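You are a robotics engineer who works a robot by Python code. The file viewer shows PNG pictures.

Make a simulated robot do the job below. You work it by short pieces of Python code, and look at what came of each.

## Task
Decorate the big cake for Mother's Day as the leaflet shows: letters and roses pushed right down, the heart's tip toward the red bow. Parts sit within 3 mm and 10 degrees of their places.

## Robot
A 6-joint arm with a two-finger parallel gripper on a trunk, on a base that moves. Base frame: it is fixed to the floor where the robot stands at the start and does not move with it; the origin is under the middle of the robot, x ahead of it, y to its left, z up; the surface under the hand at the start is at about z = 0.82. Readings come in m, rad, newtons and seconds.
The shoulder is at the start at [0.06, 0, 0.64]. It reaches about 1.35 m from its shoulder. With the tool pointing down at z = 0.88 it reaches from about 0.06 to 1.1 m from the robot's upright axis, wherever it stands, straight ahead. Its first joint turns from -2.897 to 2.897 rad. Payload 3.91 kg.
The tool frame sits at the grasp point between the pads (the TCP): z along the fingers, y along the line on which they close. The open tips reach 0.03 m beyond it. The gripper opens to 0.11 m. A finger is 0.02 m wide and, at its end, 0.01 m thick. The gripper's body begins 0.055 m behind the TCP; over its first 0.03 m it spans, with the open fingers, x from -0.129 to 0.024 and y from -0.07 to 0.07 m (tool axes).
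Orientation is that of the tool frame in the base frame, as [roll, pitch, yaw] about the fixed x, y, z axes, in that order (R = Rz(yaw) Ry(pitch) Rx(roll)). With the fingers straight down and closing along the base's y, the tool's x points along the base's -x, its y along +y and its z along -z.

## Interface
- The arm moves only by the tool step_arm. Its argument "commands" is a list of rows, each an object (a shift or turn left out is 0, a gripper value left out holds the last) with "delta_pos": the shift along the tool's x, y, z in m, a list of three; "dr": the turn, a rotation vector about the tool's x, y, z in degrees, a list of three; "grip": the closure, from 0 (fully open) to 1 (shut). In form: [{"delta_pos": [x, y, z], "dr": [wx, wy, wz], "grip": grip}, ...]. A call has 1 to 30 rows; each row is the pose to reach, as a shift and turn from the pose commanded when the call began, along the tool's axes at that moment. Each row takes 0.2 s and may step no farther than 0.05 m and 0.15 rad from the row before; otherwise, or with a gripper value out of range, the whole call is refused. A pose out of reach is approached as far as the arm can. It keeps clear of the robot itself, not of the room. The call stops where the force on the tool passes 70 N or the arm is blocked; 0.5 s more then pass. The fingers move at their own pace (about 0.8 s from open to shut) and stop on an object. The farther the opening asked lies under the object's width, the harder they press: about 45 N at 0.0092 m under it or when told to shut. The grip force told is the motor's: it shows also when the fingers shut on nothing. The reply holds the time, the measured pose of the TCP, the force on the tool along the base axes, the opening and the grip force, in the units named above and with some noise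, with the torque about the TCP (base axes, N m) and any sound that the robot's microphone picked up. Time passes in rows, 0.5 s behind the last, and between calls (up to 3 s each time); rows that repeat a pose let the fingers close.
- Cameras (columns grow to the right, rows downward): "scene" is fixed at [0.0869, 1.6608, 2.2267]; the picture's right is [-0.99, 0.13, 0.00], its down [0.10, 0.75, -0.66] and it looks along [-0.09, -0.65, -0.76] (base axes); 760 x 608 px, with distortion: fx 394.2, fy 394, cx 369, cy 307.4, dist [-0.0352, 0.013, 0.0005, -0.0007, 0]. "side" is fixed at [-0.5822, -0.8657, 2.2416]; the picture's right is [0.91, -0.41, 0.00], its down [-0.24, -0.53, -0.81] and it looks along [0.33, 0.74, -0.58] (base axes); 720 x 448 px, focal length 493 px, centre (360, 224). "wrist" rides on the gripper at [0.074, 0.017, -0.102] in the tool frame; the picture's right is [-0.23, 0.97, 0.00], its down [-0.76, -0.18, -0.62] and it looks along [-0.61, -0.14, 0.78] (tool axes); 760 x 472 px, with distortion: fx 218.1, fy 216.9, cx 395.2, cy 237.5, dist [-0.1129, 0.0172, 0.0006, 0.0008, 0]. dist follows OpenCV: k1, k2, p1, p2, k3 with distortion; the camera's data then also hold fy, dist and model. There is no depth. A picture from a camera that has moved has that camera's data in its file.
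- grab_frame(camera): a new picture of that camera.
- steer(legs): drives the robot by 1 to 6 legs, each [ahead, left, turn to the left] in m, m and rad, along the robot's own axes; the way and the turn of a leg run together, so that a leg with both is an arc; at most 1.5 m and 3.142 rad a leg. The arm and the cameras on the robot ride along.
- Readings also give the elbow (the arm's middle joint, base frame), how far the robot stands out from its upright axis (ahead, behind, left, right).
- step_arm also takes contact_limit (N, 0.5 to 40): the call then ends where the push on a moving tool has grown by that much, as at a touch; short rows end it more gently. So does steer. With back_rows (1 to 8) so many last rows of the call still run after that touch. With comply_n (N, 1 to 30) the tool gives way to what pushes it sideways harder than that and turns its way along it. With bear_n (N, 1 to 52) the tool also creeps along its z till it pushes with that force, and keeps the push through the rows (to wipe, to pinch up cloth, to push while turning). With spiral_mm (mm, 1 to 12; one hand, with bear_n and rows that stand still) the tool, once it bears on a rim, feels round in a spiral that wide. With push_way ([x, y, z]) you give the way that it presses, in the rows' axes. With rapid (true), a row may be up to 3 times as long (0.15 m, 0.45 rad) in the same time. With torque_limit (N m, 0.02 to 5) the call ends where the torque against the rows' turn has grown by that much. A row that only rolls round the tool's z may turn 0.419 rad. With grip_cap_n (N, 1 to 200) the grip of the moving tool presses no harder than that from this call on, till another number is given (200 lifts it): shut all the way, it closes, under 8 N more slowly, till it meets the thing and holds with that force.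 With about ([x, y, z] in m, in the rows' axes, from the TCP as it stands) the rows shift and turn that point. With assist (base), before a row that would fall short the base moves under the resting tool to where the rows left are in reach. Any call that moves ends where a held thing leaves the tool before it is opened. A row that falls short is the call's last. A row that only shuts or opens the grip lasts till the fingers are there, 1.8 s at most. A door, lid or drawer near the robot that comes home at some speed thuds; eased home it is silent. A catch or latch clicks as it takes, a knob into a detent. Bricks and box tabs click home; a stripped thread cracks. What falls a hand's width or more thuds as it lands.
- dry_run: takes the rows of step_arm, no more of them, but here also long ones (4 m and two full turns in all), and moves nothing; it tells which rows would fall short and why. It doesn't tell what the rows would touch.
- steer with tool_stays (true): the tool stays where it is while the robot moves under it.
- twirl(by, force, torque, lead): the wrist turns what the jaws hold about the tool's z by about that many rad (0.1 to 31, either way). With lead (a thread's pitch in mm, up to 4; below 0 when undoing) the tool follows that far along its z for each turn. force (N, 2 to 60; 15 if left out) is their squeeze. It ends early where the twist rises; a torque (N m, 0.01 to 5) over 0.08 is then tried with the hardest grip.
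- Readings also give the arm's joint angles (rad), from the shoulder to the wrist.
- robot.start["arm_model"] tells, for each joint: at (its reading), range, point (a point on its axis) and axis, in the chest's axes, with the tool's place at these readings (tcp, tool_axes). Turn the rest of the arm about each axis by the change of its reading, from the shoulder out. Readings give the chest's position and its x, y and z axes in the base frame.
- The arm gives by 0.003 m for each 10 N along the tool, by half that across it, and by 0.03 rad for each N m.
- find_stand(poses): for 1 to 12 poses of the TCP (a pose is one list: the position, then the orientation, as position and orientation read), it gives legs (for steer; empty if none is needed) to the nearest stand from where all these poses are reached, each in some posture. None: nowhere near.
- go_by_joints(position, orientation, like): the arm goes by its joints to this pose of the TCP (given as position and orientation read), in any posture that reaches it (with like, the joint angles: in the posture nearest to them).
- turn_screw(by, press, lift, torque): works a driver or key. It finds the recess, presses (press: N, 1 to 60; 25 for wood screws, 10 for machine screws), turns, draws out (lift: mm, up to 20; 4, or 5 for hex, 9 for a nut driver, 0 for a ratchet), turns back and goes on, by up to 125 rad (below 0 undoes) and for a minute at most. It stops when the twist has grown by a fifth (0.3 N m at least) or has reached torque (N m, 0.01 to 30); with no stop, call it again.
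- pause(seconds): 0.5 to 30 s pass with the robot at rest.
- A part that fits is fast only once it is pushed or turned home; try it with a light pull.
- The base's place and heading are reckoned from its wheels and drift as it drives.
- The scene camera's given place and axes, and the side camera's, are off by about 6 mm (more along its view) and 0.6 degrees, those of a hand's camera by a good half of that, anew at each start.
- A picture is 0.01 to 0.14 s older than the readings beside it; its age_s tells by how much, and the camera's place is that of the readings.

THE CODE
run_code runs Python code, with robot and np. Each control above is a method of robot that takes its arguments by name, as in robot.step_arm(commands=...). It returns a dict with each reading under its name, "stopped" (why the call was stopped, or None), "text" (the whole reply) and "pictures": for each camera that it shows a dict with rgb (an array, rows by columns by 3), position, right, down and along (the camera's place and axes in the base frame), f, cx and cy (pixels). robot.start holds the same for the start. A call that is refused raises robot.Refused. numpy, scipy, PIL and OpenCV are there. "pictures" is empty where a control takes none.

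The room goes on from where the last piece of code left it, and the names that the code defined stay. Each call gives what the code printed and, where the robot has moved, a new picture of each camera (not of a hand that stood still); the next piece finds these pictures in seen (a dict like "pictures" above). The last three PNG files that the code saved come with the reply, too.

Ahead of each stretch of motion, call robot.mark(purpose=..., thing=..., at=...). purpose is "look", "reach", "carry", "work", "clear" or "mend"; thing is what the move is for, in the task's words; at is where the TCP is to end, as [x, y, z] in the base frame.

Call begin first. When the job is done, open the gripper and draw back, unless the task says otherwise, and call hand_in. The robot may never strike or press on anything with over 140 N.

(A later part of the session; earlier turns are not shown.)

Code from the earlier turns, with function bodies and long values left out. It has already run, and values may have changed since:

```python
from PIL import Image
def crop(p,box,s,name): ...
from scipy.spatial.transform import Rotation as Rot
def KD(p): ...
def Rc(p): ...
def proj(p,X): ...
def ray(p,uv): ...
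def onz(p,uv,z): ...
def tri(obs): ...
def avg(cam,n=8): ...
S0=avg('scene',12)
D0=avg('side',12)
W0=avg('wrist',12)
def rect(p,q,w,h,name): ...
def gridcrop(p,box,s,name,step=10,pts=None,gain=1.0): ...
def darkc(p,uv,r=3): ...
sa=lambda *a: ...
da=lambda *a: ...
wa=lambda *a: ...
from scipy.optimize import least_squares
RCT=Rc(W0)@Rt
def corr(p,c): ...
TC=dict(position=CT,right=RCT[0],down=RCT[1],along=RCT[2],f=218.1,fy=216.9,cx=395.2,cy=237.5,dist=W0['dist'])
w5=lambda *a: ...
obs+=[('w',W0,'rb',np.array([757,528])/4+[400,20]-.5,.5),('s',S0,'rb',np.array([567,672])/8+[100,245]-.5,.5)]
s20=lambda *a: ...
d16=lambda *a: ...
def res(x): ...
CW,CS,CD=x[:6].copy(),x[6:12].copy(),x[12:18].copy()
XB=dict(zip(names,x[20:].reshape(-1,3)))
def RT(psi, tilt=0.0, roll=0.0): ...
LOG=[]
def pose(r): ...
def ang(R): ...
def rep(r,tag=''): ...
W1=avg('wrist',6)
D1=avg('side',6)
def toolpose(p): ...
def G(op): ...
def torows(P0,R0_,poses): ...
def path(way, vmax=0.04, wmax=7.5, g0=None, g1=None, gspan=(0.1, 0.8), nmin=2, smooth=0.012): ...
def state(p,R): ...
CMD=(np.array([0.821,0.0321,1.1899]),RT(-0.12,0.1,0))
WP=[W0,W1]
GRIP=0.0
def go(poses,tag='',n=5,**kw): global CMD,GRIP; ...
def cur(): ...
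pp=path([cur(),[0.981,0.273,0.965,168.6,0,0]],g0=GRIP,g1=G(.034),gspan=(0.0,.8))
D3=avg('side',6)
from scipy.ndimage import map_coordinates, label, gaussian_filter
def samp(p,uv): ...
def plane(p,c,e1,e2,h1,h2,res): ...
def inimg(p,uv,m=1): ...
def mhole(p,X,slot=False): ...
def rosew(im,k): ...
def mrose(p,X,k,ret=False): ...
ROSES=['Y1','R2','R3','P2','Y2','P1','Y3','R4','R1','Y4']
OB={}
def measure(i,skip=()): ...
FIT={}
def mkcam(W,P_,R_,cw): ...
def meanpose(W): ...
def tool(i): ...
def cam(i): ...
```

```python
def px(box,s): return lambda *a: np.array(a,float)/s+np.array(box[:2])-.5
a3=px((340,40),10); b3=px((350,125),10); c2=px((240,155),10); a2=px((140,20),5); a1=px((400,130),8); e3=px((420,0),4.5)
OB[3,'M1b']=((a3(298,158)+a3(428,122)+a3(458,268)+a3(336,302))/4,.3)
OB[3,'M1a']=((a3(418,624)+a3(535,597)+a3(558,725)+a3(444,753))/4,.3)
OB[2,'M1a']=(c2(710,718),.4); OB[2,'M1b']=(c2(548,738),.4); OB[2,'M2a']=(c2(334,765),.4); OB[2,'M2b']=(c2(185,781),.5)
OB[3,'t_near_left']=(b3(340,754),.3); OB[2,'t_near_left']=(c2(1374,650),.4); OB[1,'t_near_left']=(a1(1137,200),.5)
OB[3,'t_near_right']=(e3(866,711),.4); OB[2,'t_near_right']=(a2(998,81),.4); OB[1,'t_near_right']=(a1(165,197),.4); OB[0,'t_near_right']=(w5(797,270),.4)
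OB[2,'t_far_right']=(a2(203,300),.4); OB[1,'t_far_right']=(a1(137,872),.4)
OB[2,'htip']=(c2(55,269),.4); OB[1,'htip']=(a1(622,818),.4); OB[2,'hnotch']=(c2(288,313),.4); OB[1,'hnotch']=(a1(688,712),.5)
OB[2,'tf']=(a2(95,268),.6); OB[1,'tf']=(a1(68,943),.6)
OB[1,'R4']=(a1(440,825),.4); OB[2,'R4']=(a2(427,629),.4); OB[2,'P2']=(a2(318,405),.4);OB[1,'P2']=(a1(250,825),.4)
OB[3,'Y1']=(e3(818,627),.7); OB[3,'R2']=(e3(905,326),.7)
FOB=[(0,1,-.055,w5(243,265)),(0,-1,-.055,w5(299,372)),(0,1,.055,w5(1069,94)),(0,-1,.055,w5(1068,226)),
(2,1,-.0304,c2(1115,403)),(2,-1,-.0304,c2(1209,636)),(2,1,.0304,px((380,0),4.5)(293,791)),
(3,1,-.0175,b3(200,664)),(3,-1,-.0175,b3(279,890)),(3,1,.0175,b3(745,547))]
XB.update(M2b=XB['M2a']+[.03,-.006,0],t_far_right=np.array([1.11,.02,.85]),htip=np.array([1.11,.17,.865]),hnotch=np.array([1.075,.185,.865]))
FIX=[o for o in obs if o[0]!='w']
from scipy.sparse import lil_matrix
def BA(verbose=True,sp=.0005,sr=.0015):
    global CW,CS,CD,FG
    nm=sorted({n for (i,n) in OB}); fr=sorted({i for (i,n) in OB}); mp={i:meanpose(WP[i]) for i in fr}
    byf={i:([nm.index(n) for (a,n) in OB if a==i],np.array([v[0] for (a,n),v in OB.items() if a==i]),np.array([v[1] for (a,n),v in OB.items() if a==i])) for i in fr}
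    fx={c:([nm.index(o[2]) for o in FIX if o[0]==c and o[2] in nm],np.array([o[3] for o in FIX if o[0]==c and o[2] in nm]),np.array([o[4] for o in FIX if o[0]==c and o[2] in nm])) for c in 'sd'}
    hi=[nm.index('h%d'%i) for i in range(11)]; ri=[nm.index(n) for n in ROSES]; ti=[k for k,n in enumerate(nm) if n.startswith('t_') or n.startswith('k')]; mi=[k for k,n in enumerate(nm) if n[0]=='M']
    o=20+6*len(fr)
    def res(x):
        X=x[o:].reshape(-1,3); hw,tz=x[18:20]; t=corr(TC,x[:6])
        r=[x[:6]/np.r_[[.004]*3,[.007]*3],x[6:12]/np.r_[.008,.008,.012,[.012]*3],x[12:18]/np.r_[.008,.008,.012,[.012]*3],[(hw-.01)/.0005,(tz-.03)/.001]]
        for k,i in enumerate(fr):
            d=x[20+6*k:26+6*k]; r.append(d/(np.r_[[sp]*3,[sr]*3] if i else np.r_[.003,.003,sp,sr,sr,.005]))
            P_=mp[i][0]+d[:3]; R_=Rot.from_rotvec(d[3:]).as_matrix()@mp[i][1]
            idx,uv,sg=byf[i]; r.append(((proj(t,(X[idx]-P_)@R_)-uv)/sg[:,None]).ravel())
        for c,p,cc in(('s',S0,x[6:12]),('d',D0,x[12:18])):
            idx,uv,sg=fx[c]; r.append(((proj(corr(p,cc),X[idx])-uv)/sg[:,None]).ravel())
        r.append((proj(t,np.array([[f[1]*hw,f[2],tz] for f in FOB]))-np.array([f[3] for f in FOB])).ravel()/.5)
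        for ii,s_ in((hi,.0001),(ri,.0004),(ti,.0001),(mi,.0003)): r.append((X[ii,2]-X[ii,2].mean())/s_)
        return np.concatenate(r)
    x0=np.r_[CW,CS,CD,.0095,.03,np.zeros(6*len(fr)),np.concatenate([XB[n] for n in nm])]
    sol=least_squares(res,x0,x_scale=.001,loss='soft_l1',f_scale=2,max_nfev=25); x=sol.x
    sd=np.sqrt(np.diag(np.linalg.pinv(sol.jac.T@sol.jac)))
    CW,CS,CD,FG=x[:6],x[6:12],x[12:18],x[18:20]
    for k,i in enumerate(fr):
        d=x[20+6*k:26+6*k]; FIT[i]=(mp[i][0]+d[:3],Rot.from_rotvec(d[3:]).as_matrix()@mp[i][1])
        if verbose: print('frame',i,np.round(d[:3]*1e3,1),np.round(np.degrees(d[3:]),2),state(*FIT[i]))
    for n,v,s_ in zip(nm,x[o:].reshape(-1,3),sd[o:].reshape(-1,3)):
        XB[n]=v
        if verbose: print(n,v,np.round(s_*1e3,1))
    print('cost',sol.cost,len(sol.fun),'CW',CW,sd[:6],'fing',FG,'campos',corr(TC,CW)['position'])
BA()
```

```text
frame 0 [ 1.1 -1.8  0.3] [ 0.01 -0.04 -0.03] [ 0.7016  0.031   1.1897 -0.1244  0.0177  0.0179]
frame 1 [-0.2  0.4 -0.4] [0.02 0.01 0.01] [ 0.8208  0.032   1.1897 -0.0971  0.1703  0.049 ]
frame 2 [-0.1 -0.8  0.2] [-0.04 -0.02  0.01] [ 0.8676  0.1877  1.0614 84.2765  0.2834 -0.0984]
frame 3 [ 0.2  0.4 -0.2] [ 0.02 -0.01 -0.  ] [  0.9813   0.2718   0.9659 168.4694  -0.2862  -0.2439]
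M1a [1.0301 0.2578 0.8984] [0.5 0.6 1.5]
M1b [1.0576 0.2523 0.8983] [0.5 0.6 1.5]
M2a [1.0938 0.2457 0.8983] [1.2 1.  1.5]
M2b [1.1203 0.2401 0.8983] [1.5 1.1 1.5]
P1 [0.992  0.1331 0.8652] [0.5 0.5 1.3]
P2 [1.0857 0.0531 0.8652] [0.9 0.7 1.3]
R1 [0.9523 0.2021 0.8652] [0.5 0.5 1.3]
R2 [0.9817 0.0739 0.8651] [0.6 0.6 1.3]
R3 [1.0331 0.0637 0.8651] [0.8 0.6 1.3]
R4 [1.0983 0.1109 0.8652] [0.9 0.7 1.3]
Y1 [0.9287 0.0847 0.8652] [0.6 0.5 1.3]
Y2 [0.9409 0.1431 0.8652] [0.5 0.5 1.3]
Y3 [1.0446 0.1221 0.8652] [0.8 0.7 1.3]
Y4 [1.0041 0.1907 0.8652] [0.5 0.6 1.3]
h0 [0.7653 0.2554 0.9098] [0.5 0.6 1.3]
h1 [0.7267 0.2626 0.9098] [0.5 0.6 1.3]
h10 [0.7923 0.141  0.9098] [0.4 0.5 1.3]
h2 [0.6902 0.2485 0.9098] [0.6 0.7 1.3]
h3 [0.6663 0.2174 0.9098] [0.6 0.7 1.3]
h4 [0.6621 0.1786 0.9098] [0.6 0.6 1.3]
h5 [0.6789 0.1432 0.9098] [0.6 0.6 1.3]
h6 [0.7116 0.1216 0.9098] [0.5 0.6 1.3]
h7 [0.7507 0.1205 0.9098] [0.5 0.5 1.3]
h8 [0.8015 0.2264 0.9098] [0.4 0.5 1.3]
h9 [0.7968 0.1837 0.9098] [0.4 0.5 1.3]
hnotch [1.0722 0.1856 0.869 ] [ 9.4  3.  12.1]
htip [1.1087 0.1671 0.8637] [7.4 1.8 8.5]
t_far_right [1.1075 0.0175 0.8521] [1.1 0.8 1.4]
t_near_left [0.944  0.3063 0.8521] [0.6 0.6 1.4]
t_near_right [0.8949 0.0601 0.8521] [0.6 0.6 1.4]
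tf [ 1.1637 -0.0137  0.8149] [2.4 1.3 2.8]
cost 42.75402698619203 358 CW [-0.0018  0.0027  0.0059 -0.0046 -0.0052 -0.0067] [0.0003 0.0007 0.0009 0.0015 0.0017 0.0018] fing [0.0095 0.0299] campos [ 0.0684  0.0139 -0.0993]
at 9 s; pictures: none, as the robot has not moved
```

```python
ty=XB['t_near_left']-XB['t_near_right']; ty[2]=0; ty/=np.linalg.norm(ty); tx=np.array([ty[1],-ty[0],0]); print(np.degrees(np.arctan2(tx[1],tx[0])))
T0=XB['t_near_right']
loc=lambda X: np.round(np.array([(X-T0)@tx,(X-T0)@ty,X[2]-T0[2]])*1e3,1)
for n in ROSES+['M1a','M1b','M2a','M2b','t_near_left','t_far_right']: print(n,loc(XB[n]))
p=cam(3)
print([loc(onz(p,a3(*q),0.8984)) for q in[(298,158),(428,122),(458,268),(336,302),(418,624),(535,597),(558,725),(444,753)]])
for nm_,q in dict(barbot=(485,133),bartop=(487,155),ell=(490,185),far=(572,640)).items():
    print(nm_,[loc(onz(p,b3(*q),z)) for z in (.858,.862,.878,.8984)])
def panel(ims,name):
    Image.fromarray(np.clip(np.concatenate(ims,0),0,255).astype(np.uint8)).save(name)
cM=(XB['M1a']+XB['M1b'])/2; cM[2]=.875
ims=[]
for p in [cam(2),cam(1),corr(D1,CD),corr(S0,CS)]:
    im=plane(p,cM,tx,[0,0,-1],.1,.032,.0002)[0]*1.2
    im[::50,:,:]=im[::50]*.5; im[:,::50]*=.5; ims.append(im)
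panel(ims,'a.png')
hs=np.array([XB['h%d'%i] for i in range(8)])
sol=least_squares(lambda c: np.linalg.norm(hs[:,:2]-c[:2],axis=1)-c[2],[.73,.19,.07]); print(sol.x,sol.fun*1e3)
CC=np.r_[sol.x[:2],hs[0,2]]
print(np.degrees(np.arctan2(hs[:,1]-CC[1],hs[:,0]-CC[0]))%360, (np.degrees(np.arctan2(hs[:,1]-CC[1],hs[:,0]-CC[0]))%360).mean())
im=plane(cam(2),CC,[0,-1,0],[-1,0,0],.11,.11,.0002)[0]; im[::50]*=.8; im[:,::50]*=.8; panel([im],'b.png')
```

```text
-11.279220200267165
Y1 [28.3 30.7 13. ]
R2 [82.4 30.5 13. ]
R3 [134.8  30.5  13. ]
P2 [188.5  30.4  13.1]
Y2 [28.9 90.4 13.1]
P1 [81.  90.5 13.1]
Y3 [134.7  90.   13.1]
R4 [189.5  89.5  13.1]
R1 [ 28.5 150.4  13.1]
Y4 [ 81.5 149.4  13.1]
M1a [ 94.  220.2  46.3]
M1b [122.  220.3  46.2]
M2a [158.8 220.9  46.2]
M2b [185.9 220.6  46.2]
t_near_left [ -0. 251.   0.]
t_far_right [216.9  -0.3   0. ]
[array([126.2, 224.3,  46.3]), array([126.1, 216.1,  46.3]), array([117.9, 216.3,  46.3]), array([117.9, 224.2,  46.3]), array([ 98.2, 224.1,  46.3]), array([ 98. , 216.1,  46.3]), array([ 89.7, 216.4,  46.3]), array([ 89.8, 224.5,  46.3])]
barbot [array([ 62.5, 220.4,   5.9]), array([ 63.4, 220.2,   9.9]), array([ 67.3, 219.4,  25.9]), array([ 72.2, 218.5,  46.3])]
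bartop [array([ 60.5, 220.6,   5.9]), array([ 61.5, 220.4,   9.9]), array([ 65.5, 219.7,  25.9]), array([ 70.6, 218.7,  46.3])]
ell [array([ 57.8, 221. ,   5.9]), array([ 58.8, 220.8,   9.9]), array([ 63. , 220. ,  25.9]), array([ 68.4, 219. ,  46.3])]
far [array([ 10.6, 222.9,   5.9]), array([ 12.5, 222.7,   9.9]), array([ 20.4, 221.7,  25.9]), array([ 30.4, 220.5,  46.3])]
[0.7334 0.1906 0.0723] [-0.0011  0.0416 -0.0567  0.0132  0.0146 -0.031   0.0572 -0.0378]
[ 63.8344  95.3258 126.7291 158.2009 189.5854 220.9973 252.4566 283.8481] 173.8722011879576
at 9 s; pictures: a.png, b.png
```

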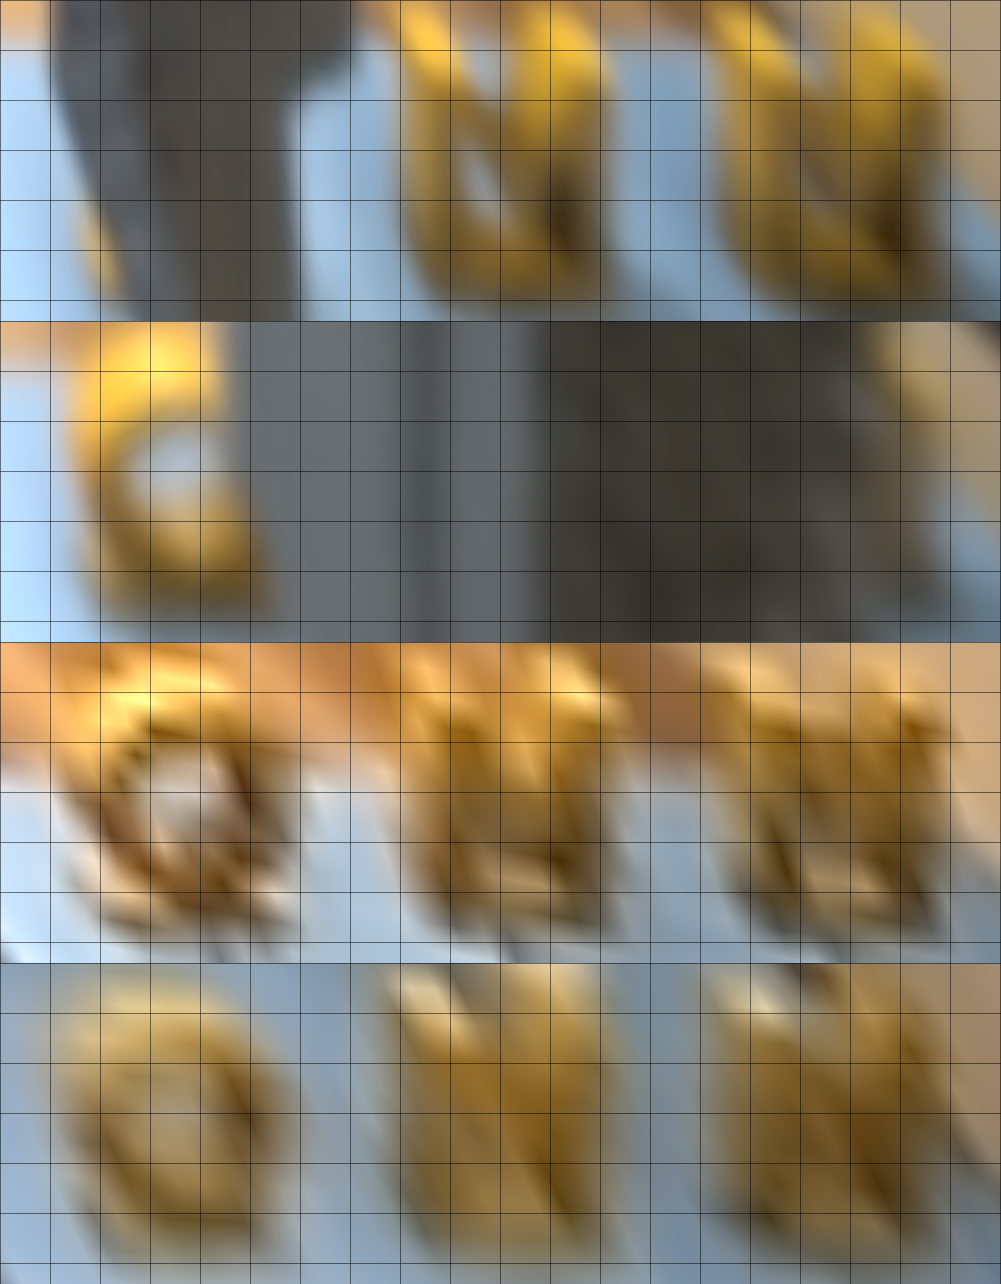

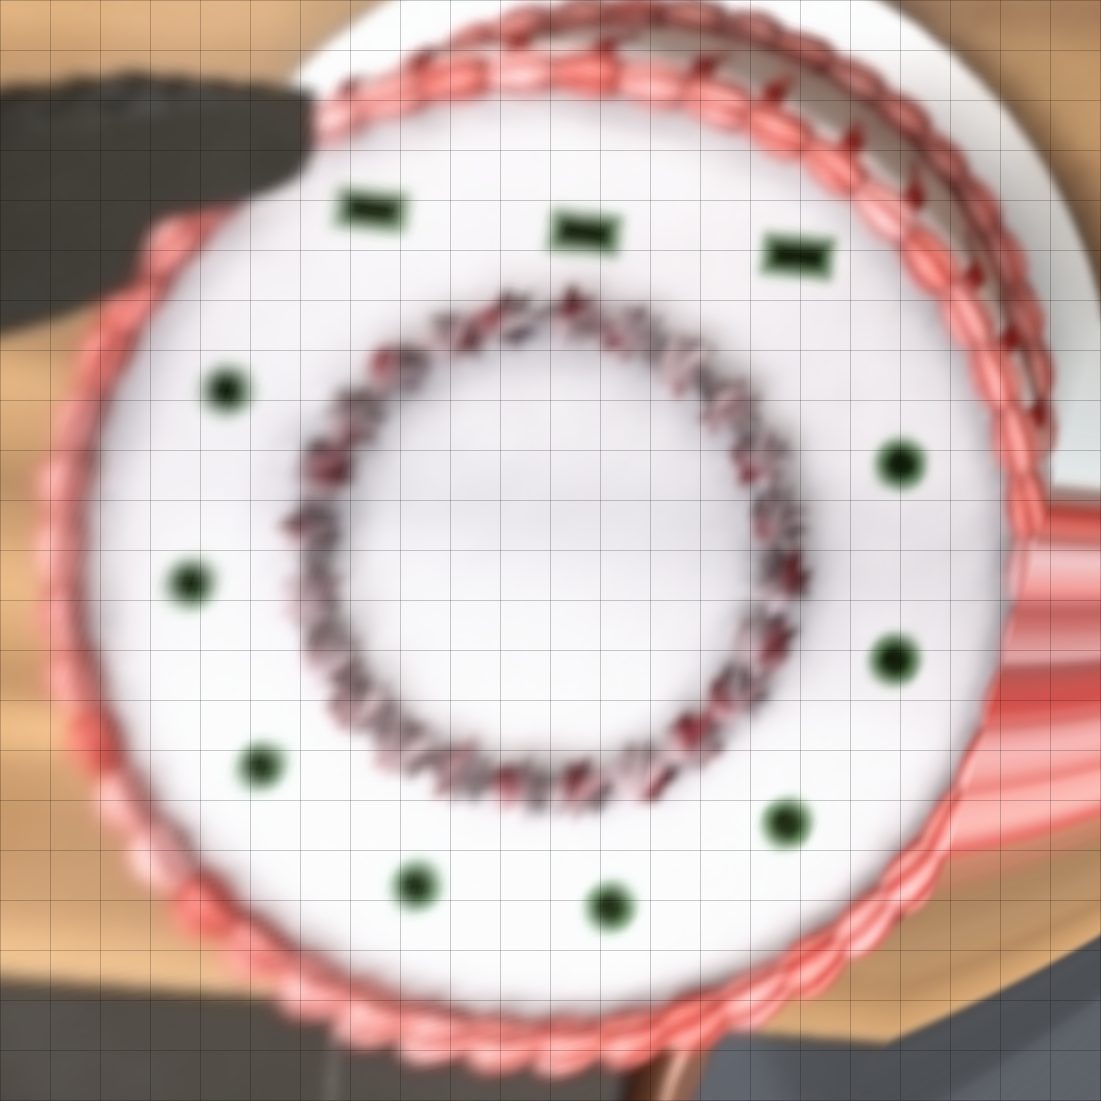

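```python
Wn=avg('wrist',4)
print(WP[3]['position'],WP[3]['r']['pictures']['wrist']['position'],Wn['position'])
c=cam(3)
for W in (WP[3]['r']['pictures']['wrist'],WP[3],Wn):
    q=dict(c); q['rgb']=W['rgb']; print([mrose(q,XB[n],n[0]) for n in('Y4','R1')])
am=robot.start['arm_model']
def FK(q):
    P_=np.array(am['tcp']); R_=np.array(am['tool_axes']).T
    for j in range(6,-1,-1):
        ax=np.array(am['axis'][j])
        if np.linalg.norm(ax)<.5: continue
        Rj=Rot.from_rotvec(ax/np.linalg.norm(ax)*(q[j]-am['at'][j])).as_matrix(); pt=np.array(am['point'][j])
        P_=pt+Rj@(P_-pt); R_=Rj@R_
    return P_,R_
for r in LOG:
    P_,R_=FK(r['joint angles']); A=np.array(r['chest axes']).T
    print(state(A@P_+r['chest position'],A@R_)-state(*pose(r)),r['chest position'],r['chest axes'][0])
def tray(a,b,z): return np.r_[(T0+tx*a+ty*b)[:2],z]
Oc=tray(.0442,.2204,.9044); print(Oc)
CMD=tool(3)
robot.mark(purpose='reach',thing='letter O',at=Oc.tolist())
r=go(path([cur(),[*Oc,168.7,0,0]],vmax=.022),grip_cap_n=20)
gridcrop(WP[-1],(330,140,480,280),7,'a.png',10,gain=1.3)
```

```text
Traceback (most recent call last):
  File "code14", line 3, in <module>
    print(WP[3]['position'],WP[3]['r']['pictures']['wrist']['position'],Wn['position'])
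                            ~~~~~~~~~~~~~~~~~~~~~~^^^^^^^^^
KeyError: 'wrist'
at 9 s; pictures: none, as the robot has not moved
```

```python
print(WP[3]['position'],Wn['position'],WP[3]['r']['pictures'].keys())
c=cam(3)
for W in (WP[3],Wn):
    q=dict(c); q['rgb']=W['rgb']; print([mrose(q,XB[n],n[0]) for n in('Y4','R1')])
am=robot.start['arm_model']
def FK(q):
    P_=np.array(am['tcp']); R_=np.array(am['tool_axes']).T
    for j in range(6,-1,-1):
        ax=np.array(am['axis'][j])
        if np.linalg.norm(ax)<.5: continue
        Rj=Rot.from_rotvec(ax/np.linalg.norm(ax)*(q[j]-am['at'][j])).as_matrix(); pt=np.array(am['point'][j])
        P_=pt+Rj@(P_-pt); R_=Rj@R_
    return P_,R_
for r in LOG:
    P_,R_=FK(r['joint angles']); A=np.array(r['chest axes']).T
    print(state(A@P_+r['chest position'],A@R_)-state(*pose(r)),r['chest position'],r['chest axes'][0])
def tray(a,b,z): return np.r_[(T0+tx*a+ty*b)[:2],z]
Oc=tray(.0442,.2204,.9044); print(Oc)
CMD=tool(3)
robot.mark(purpose='reach',thing='letter O',at=Oc.tolist())
r=go(path([cur(),[*Oc,168.7,0,0]],vmax=.022),grip_cap_n=20)
gridcrop(WP[-1],(330,140,480,280),7,'a.png',10,gain=1.3)
```

```text
[1.0512 0.2405 1.0682] [1.0512 0.2405 1.0682] dict_keys([])
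[array([478.4949,  98.4192]), array([479.1565, 159.9605])]
[array([478.4947,  98.424 ]), array([479.1628, 159.9537])]
[-0.0049  0.0001  0.0048  0.0935 -0.2664 -0.0305] [0.0614, 0.0006, 0.6399] [1.0, 0.0, -0.0035]
[-0.0033 -0.001   0.0033  0.0936 -0.1922 -0.0217] [0.1831, -0.0006, 0.6397] [1.0, -0.001, -0.0038]
[-0.0029  0.0006  0.0029  0.0811 -0.0586  0.3437] [0.183, -0.0002, 0.6397] [1.0, -0.001, -0.0038]
[-0.003   0.0015  0.0026  0.0941  0.1908  0.0489] [0.1834, 0.0015, 0.6384] [1.0, -0.001, -0.0048]
[0.9813 0.2676 0.9044]
4  t 10.6 p [0.98   0.2685 0.904 ] ang [169.     0.29   0.21] F [0.0, 0.1, 0.4] T [0.03, 0.01, -0.03] open 0.035 gf 0.0 stop None {"joints allow a turn about the tool's z of": [5.585, -0.349]}
   W4 cam-tool [  0.9809   0.2672   0.9046 168.8613   0.2042   0.2699]  minus cmd mm [-0.4 -0.4  0.2] q [-0.325, 0.431, 0.0, 1.306, 0.0, 1.395, -2.625]
at 11 s; pictures: scene, wrist, side, a.png
```

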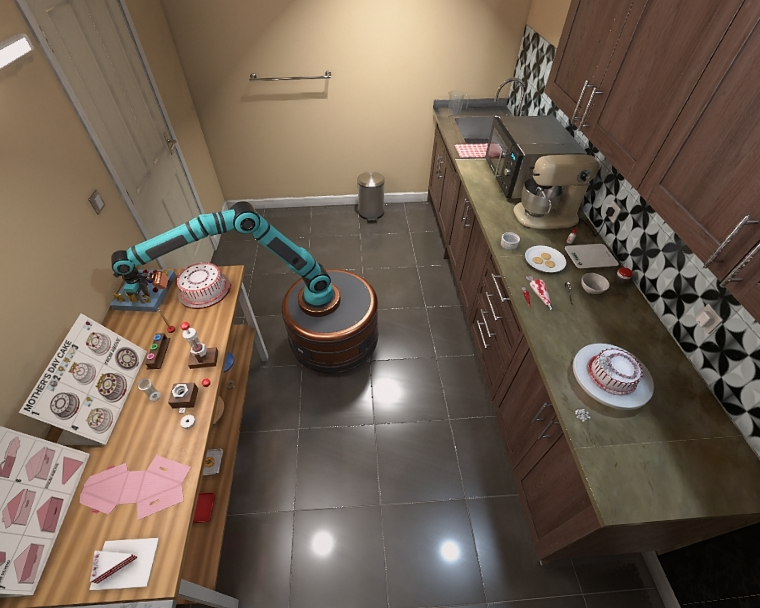

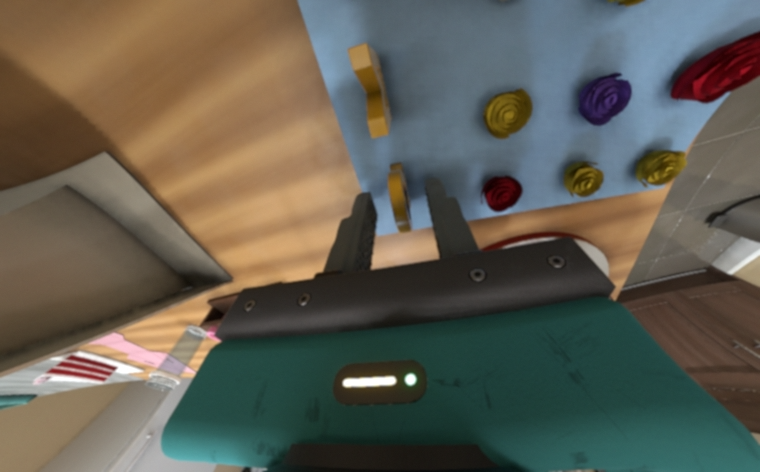

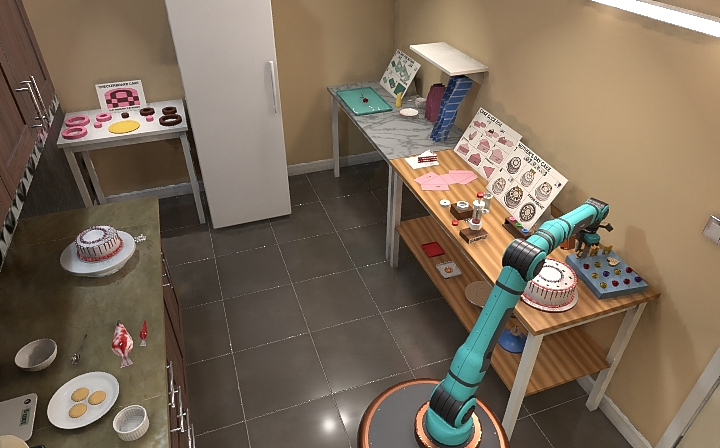

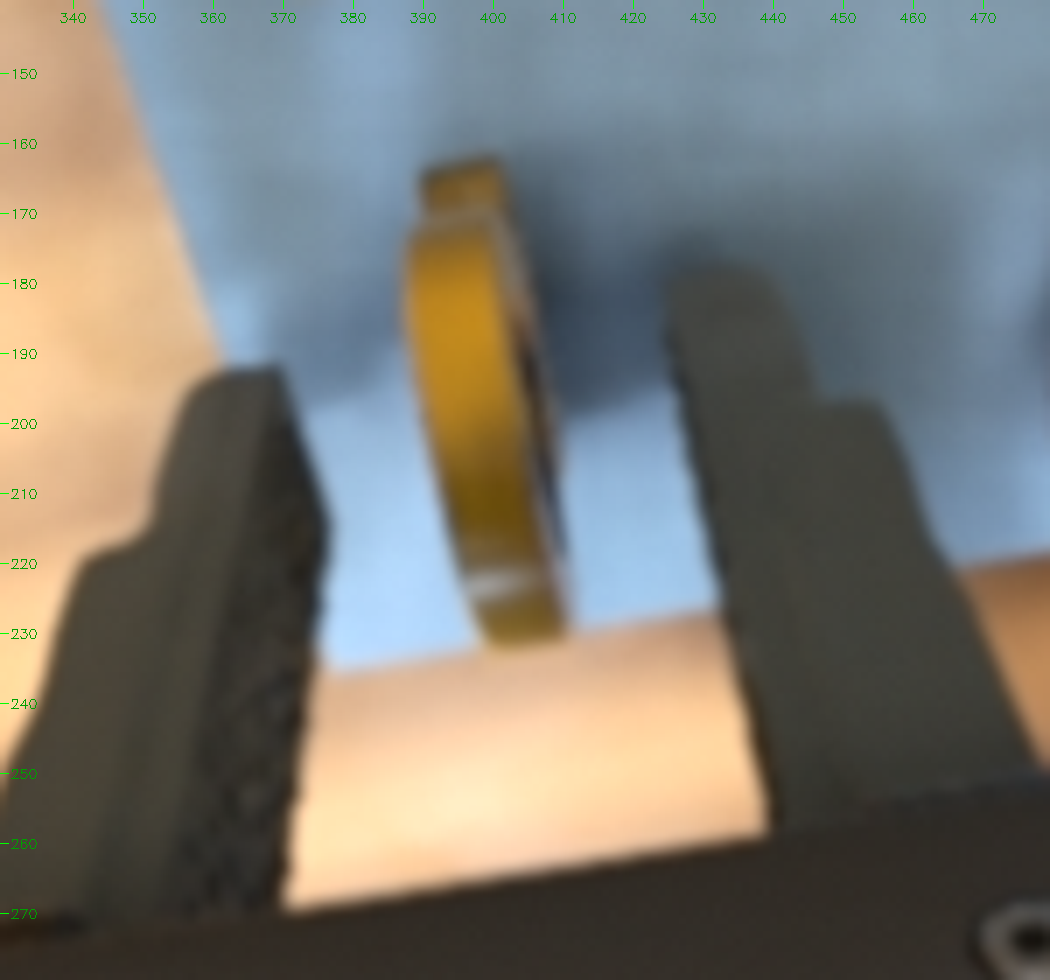

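```python
measure(4)
p=cam(4)
def boxpts(c,hx,hy,zs):
    return np.array([np.r_[(c+tx*a*hx+ty*b*hy)[:2],z] for a in(-1,1) for b in(-1,1) for z in zs])
gridcrop(WP[4],(320,30,430,145),10,'a.png',10,gain=1.3,pts=proj(p,np.r_[boxpts(XB['M1a'],.004,.004,[.8984]),boxpts(XB['M1b'],.004,.004,[.8984])]))
th=np.linspace(0,2*np.pi,40)
ell=np.array([np.r_[(Oc+tx*.018*np.cos(t)+ty*b*.004)[:2],.8804+.018*np.sin(t)] for t in th for b in(-1,1)])
gridcrop(WP[4],(350,145,450,245),10,'b.png',10,gain=1.3,pts=proj(p,np.r_[ell,boxpts(Oc,.018,.004,[.8584,.8634])]))
```

```text
4 ['P1', 'Y4']
at 11 s; pictures: a.png, b.png
```

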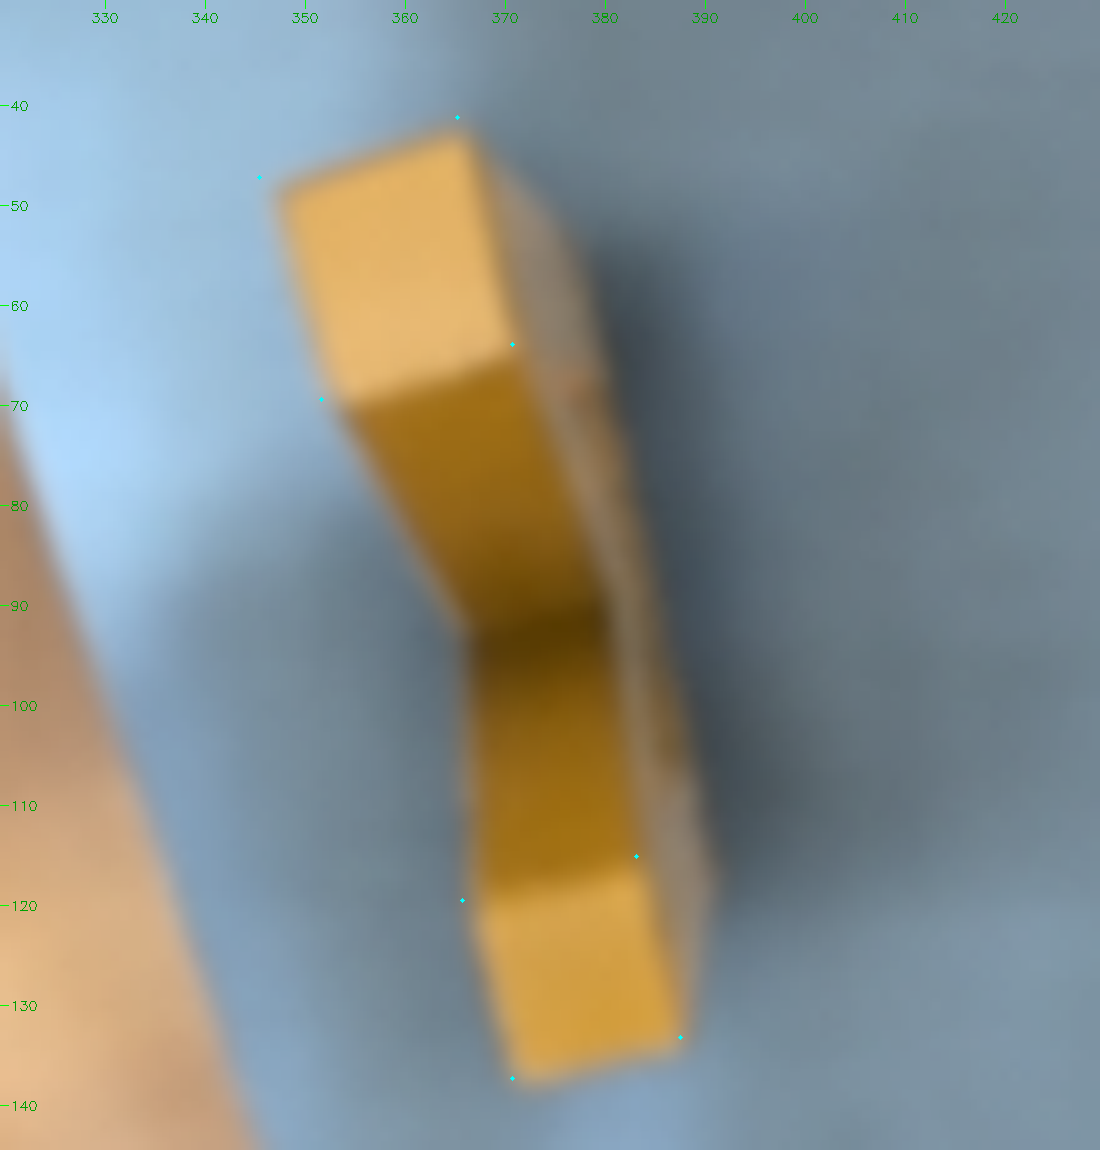

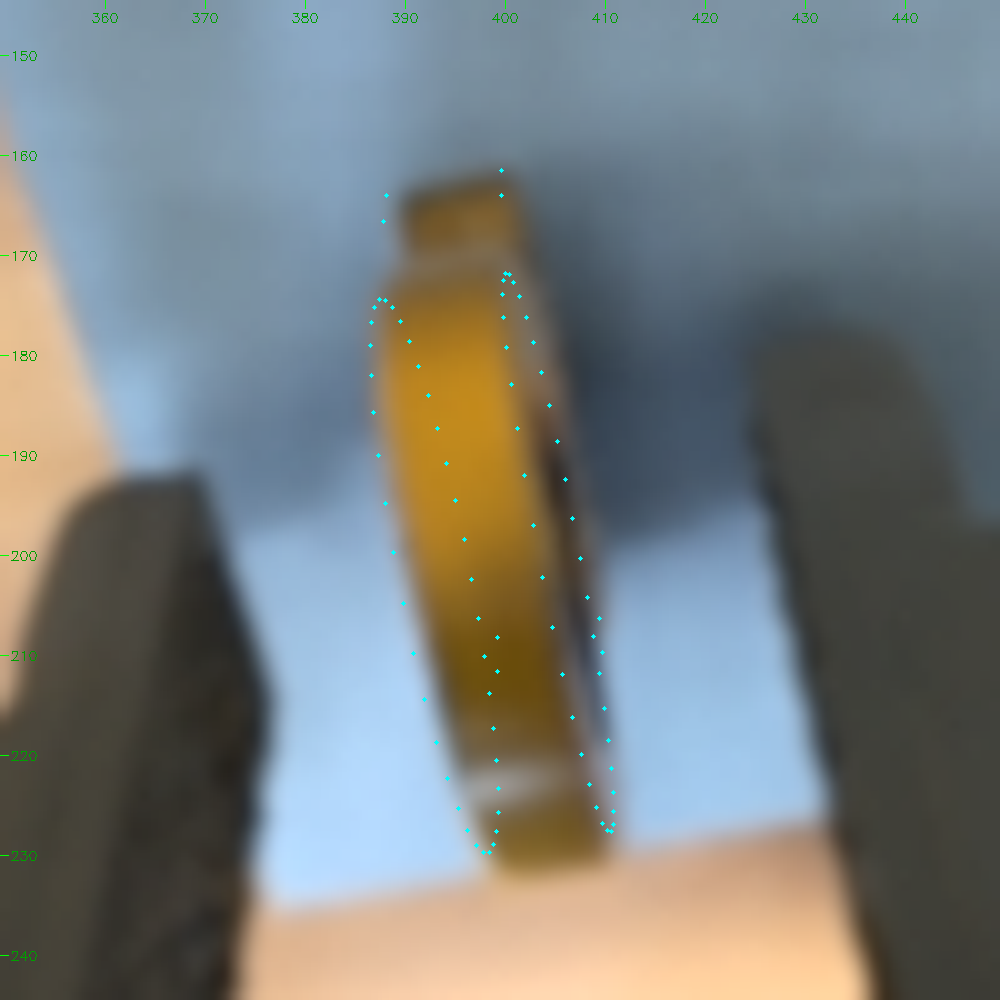

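```python
a4=px((320,30),10)
OB[4,'M1b']=((a4(271,189)+a4(468,124)+a4(524,356)+a4(334,412))/4+[0,.2],.3)
OB[4,'M1a']=((a4(470,906)+a4(643,864)+a4(684,1047)+a4(516,1093))/4+[0,.2],.3)
BA(False); print(state(*tool(4)),XB['M1a'],XB['h9'])
robot.mark(purpose='reach',thing='letter O',at=Oc.tolist())
r=go([(CMD[0],CMD[1],1.0)],grip_cap_n=20)
print(r['text'])
if 0.003<r['opening']<0.011:
    s=cur(); robot.mark(purpose='carry',thing='letter O',at=[*XB['h9'][:2],0.956])
    r=go(path([s,s+[0,0,.04,0,0,0]],vmax=.012))
gridcrop(WP[-1],(330,120,480,260),7,'a.png',10,gain=1.3)
gridcrop(avg('side',4),(550,210,640,290),12,'b.png',10)
```

```text
cost 43.57886801501774 372 CW [-0.0018  0.0027  0.0059 -0.0045 -0.0049 -0.0068] [0.0003 0.0007 0.0009 0.0015 0.0016 0.0018] fing [0.0095 0.0299] campos [ 0.0684  0.0138 -0.0993]
[  0.9807   0.2679   0.9043 168.9589   0.253    0.2344] [1.0299 0.2577 0.8985] [0.7967 0.1837 0.9099]
5  t 12.4 p [0.9801 0.2687 0.904 ] ang [169.06   0.17  -0.03] F [0.9, 0.7, 0.8] T [0.01, -0.03, 0.02] open 0.0077 gf 36.5 stop None {'mean force': [0.15, -0.01, 0.11], "joints allow a turn about the tool's z of": [5.585, -0.349]}
   W5 cam-tool [  0.9802   0.2692   0.9031 168.9216  -0.0204  -0.0598]  minus cmd mm [-1.2  1.6 -1.3] q [-0.326, 0.435, 0.0, 1.302, -0.002, 1.4, -2.623]
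clock: 12.4
position: [0.9801, 0.2687, 0.904]
orientation: [3.141, -0.003, -0.191]
force: [0.9, 0.7, 0.8]
mean force: [0.15, -0.01, 0.11]
torque: [0.01, -0.03, 0.02]
opening: 0.0077
grip_force: 36.5
joint angles: [-0.326, 0.435, 0.0, 1.302, -0.002, 1.4, -2.623]
elbow: [0.4567, 0.0931, 1.1564]
joints allow a turn about the tool's z of: [5.585, -0.349]
robot x, y, heading: [0.1204, -0.0022, -0.005]
stands out: [0.956, 0.305, 0.33, 0.305]
chest position: [0.1834, 0.0015, 0.6384]
chest axes: [[1.0, -0.001, -0.0048], [0.001, 1.0, -0.0013], [0.0048, 0.0013, 1.0]]
6  t 14.2 p [0.98   0.2696 0.9438] ang [169.06   0.17  -0.03] F [0.3, -0.2, -1.1] T [-0.02, 0.0, 0.02] open 0.0076 gf 35.4 stop None {"joints allow a turn about the tool's z of": [5.585, -0.349]}
   W6 cam-tool [  0.9801   0.2682   0.9433 168.9014   0.0119  -0.0236]  minus cmd mm [-1.2  0.6 -1.1] q [-0.326, 0.431, 0.0, 1.234, -0.002, 1.471, -2.623]
at 14 s; pictures: scene, wrist, side, a.png, b.png
```

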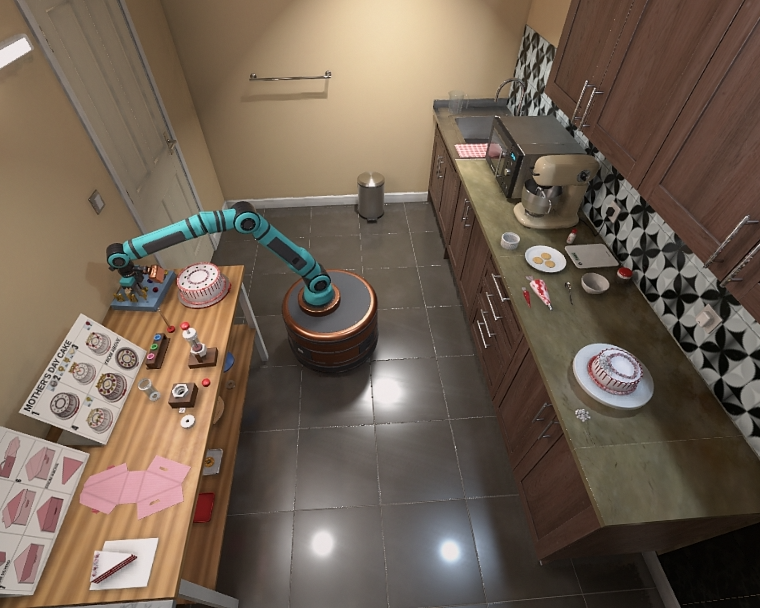

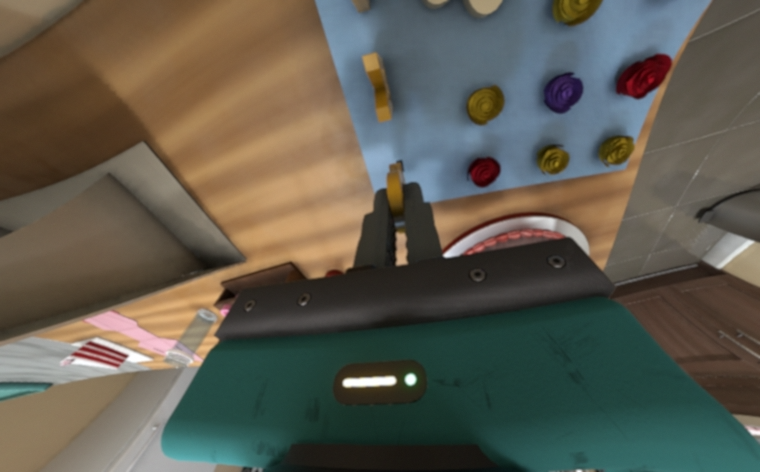

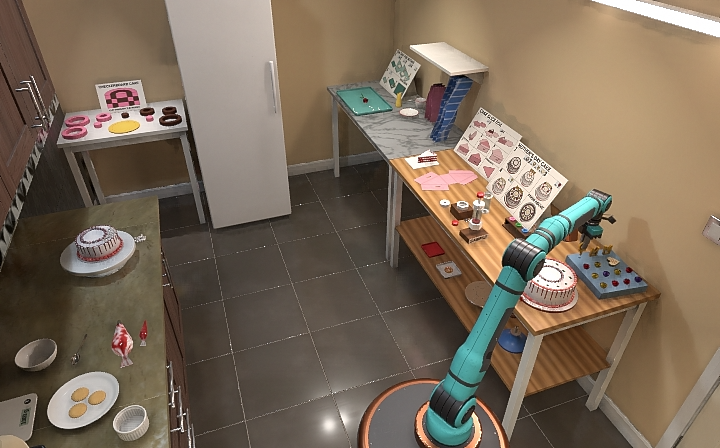

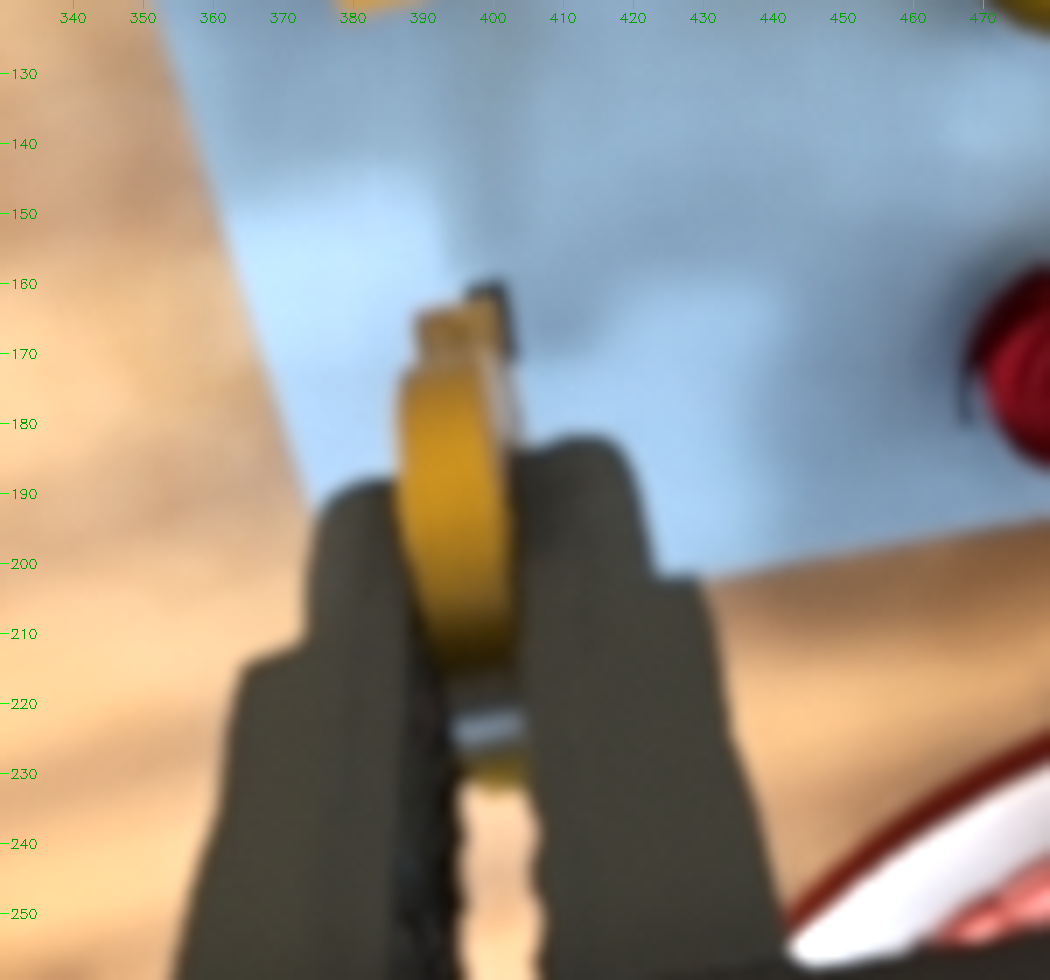

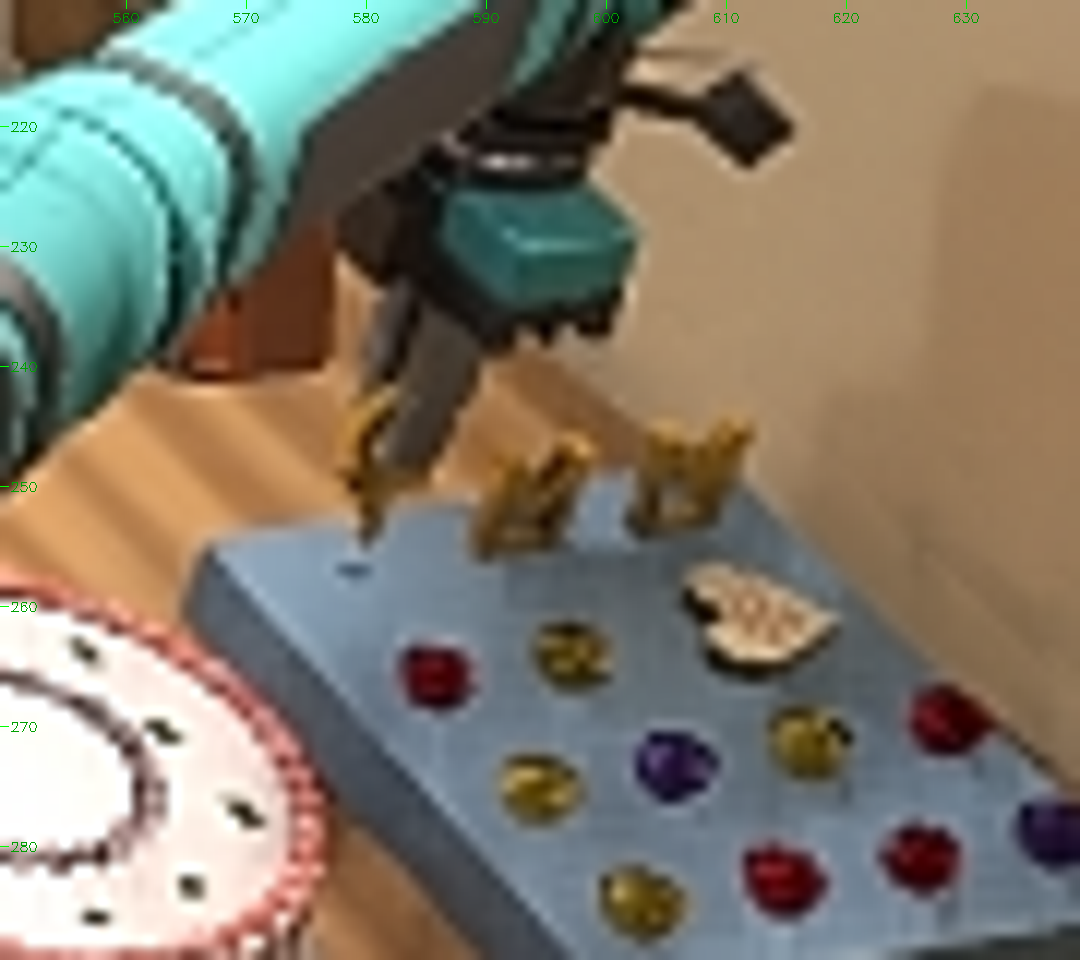

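```python
Dc=corr(D0,CD)
for z in(.852,.862,.872): print(z,(proj(Dc,[Oc[0],Oc[1],z])-[550,210]+.5)*12)
measure(6)
H=XB['h9']; s=cur()
robot.mark(purpose='carry',thing='letter O',at=[*H[:2],0.956])
r=go(path([s,[s[0]-.03,s[1]-.012,1.005,160,0,0],[H[0]+.04,H[1]+.018,1.02,98,0,0],[H[0]+.0005,H[1]-.0005,1.0,83.87,0,0]],vmax=.035))
i=len(WP)-1; measure(i)
gridcrop(WP[-1],(300,0,680,270),3.5,'a.png',20,pts=proj(cam(i),np.array([XB['h%d'%j] for j in range(11)])))
gridcrop(avg('scene',4),(150,230,240,310),12,'b.png',10)
```

```text
0.852 [352.6965 575.5097]
0.862 [359.8641 554.3141]
0.872 [367.0708 533.0027]
6 ['Y2', 'P1', 'R1', 'Y4']
7  t 17.7 p [0.7967 0.1835 0.9976] ang [84.26 -0.29  0.09] F [0.7, 0.1, 0.1] T [0.0, 0.02, 0.0] open 0.0076 gf 35.4 stop None {"joints allow a turn about the tool's z of": [4.189, -1.745]}
   W7 cam-tool [ 0.7959  0.1821  0.9981 84.2434 -0.291   0.207 ]  minus cmd mm [-1.3 -1.  -1.9] q [-0.29, 0.072, 0.0, 1.623, 0.003, 1.438, -1.183]
7 ['h0', 'h1', 'h2', 'h3', 'h4', 'h5', 'h6', 'h7', 'h10', 'Y1', 'R2', 'R3', 'Y2', 'P1', 'Y3', 'R1', 'Y4']
at 18 s; pictures: scene, wrist, side, a.png, b.png
```

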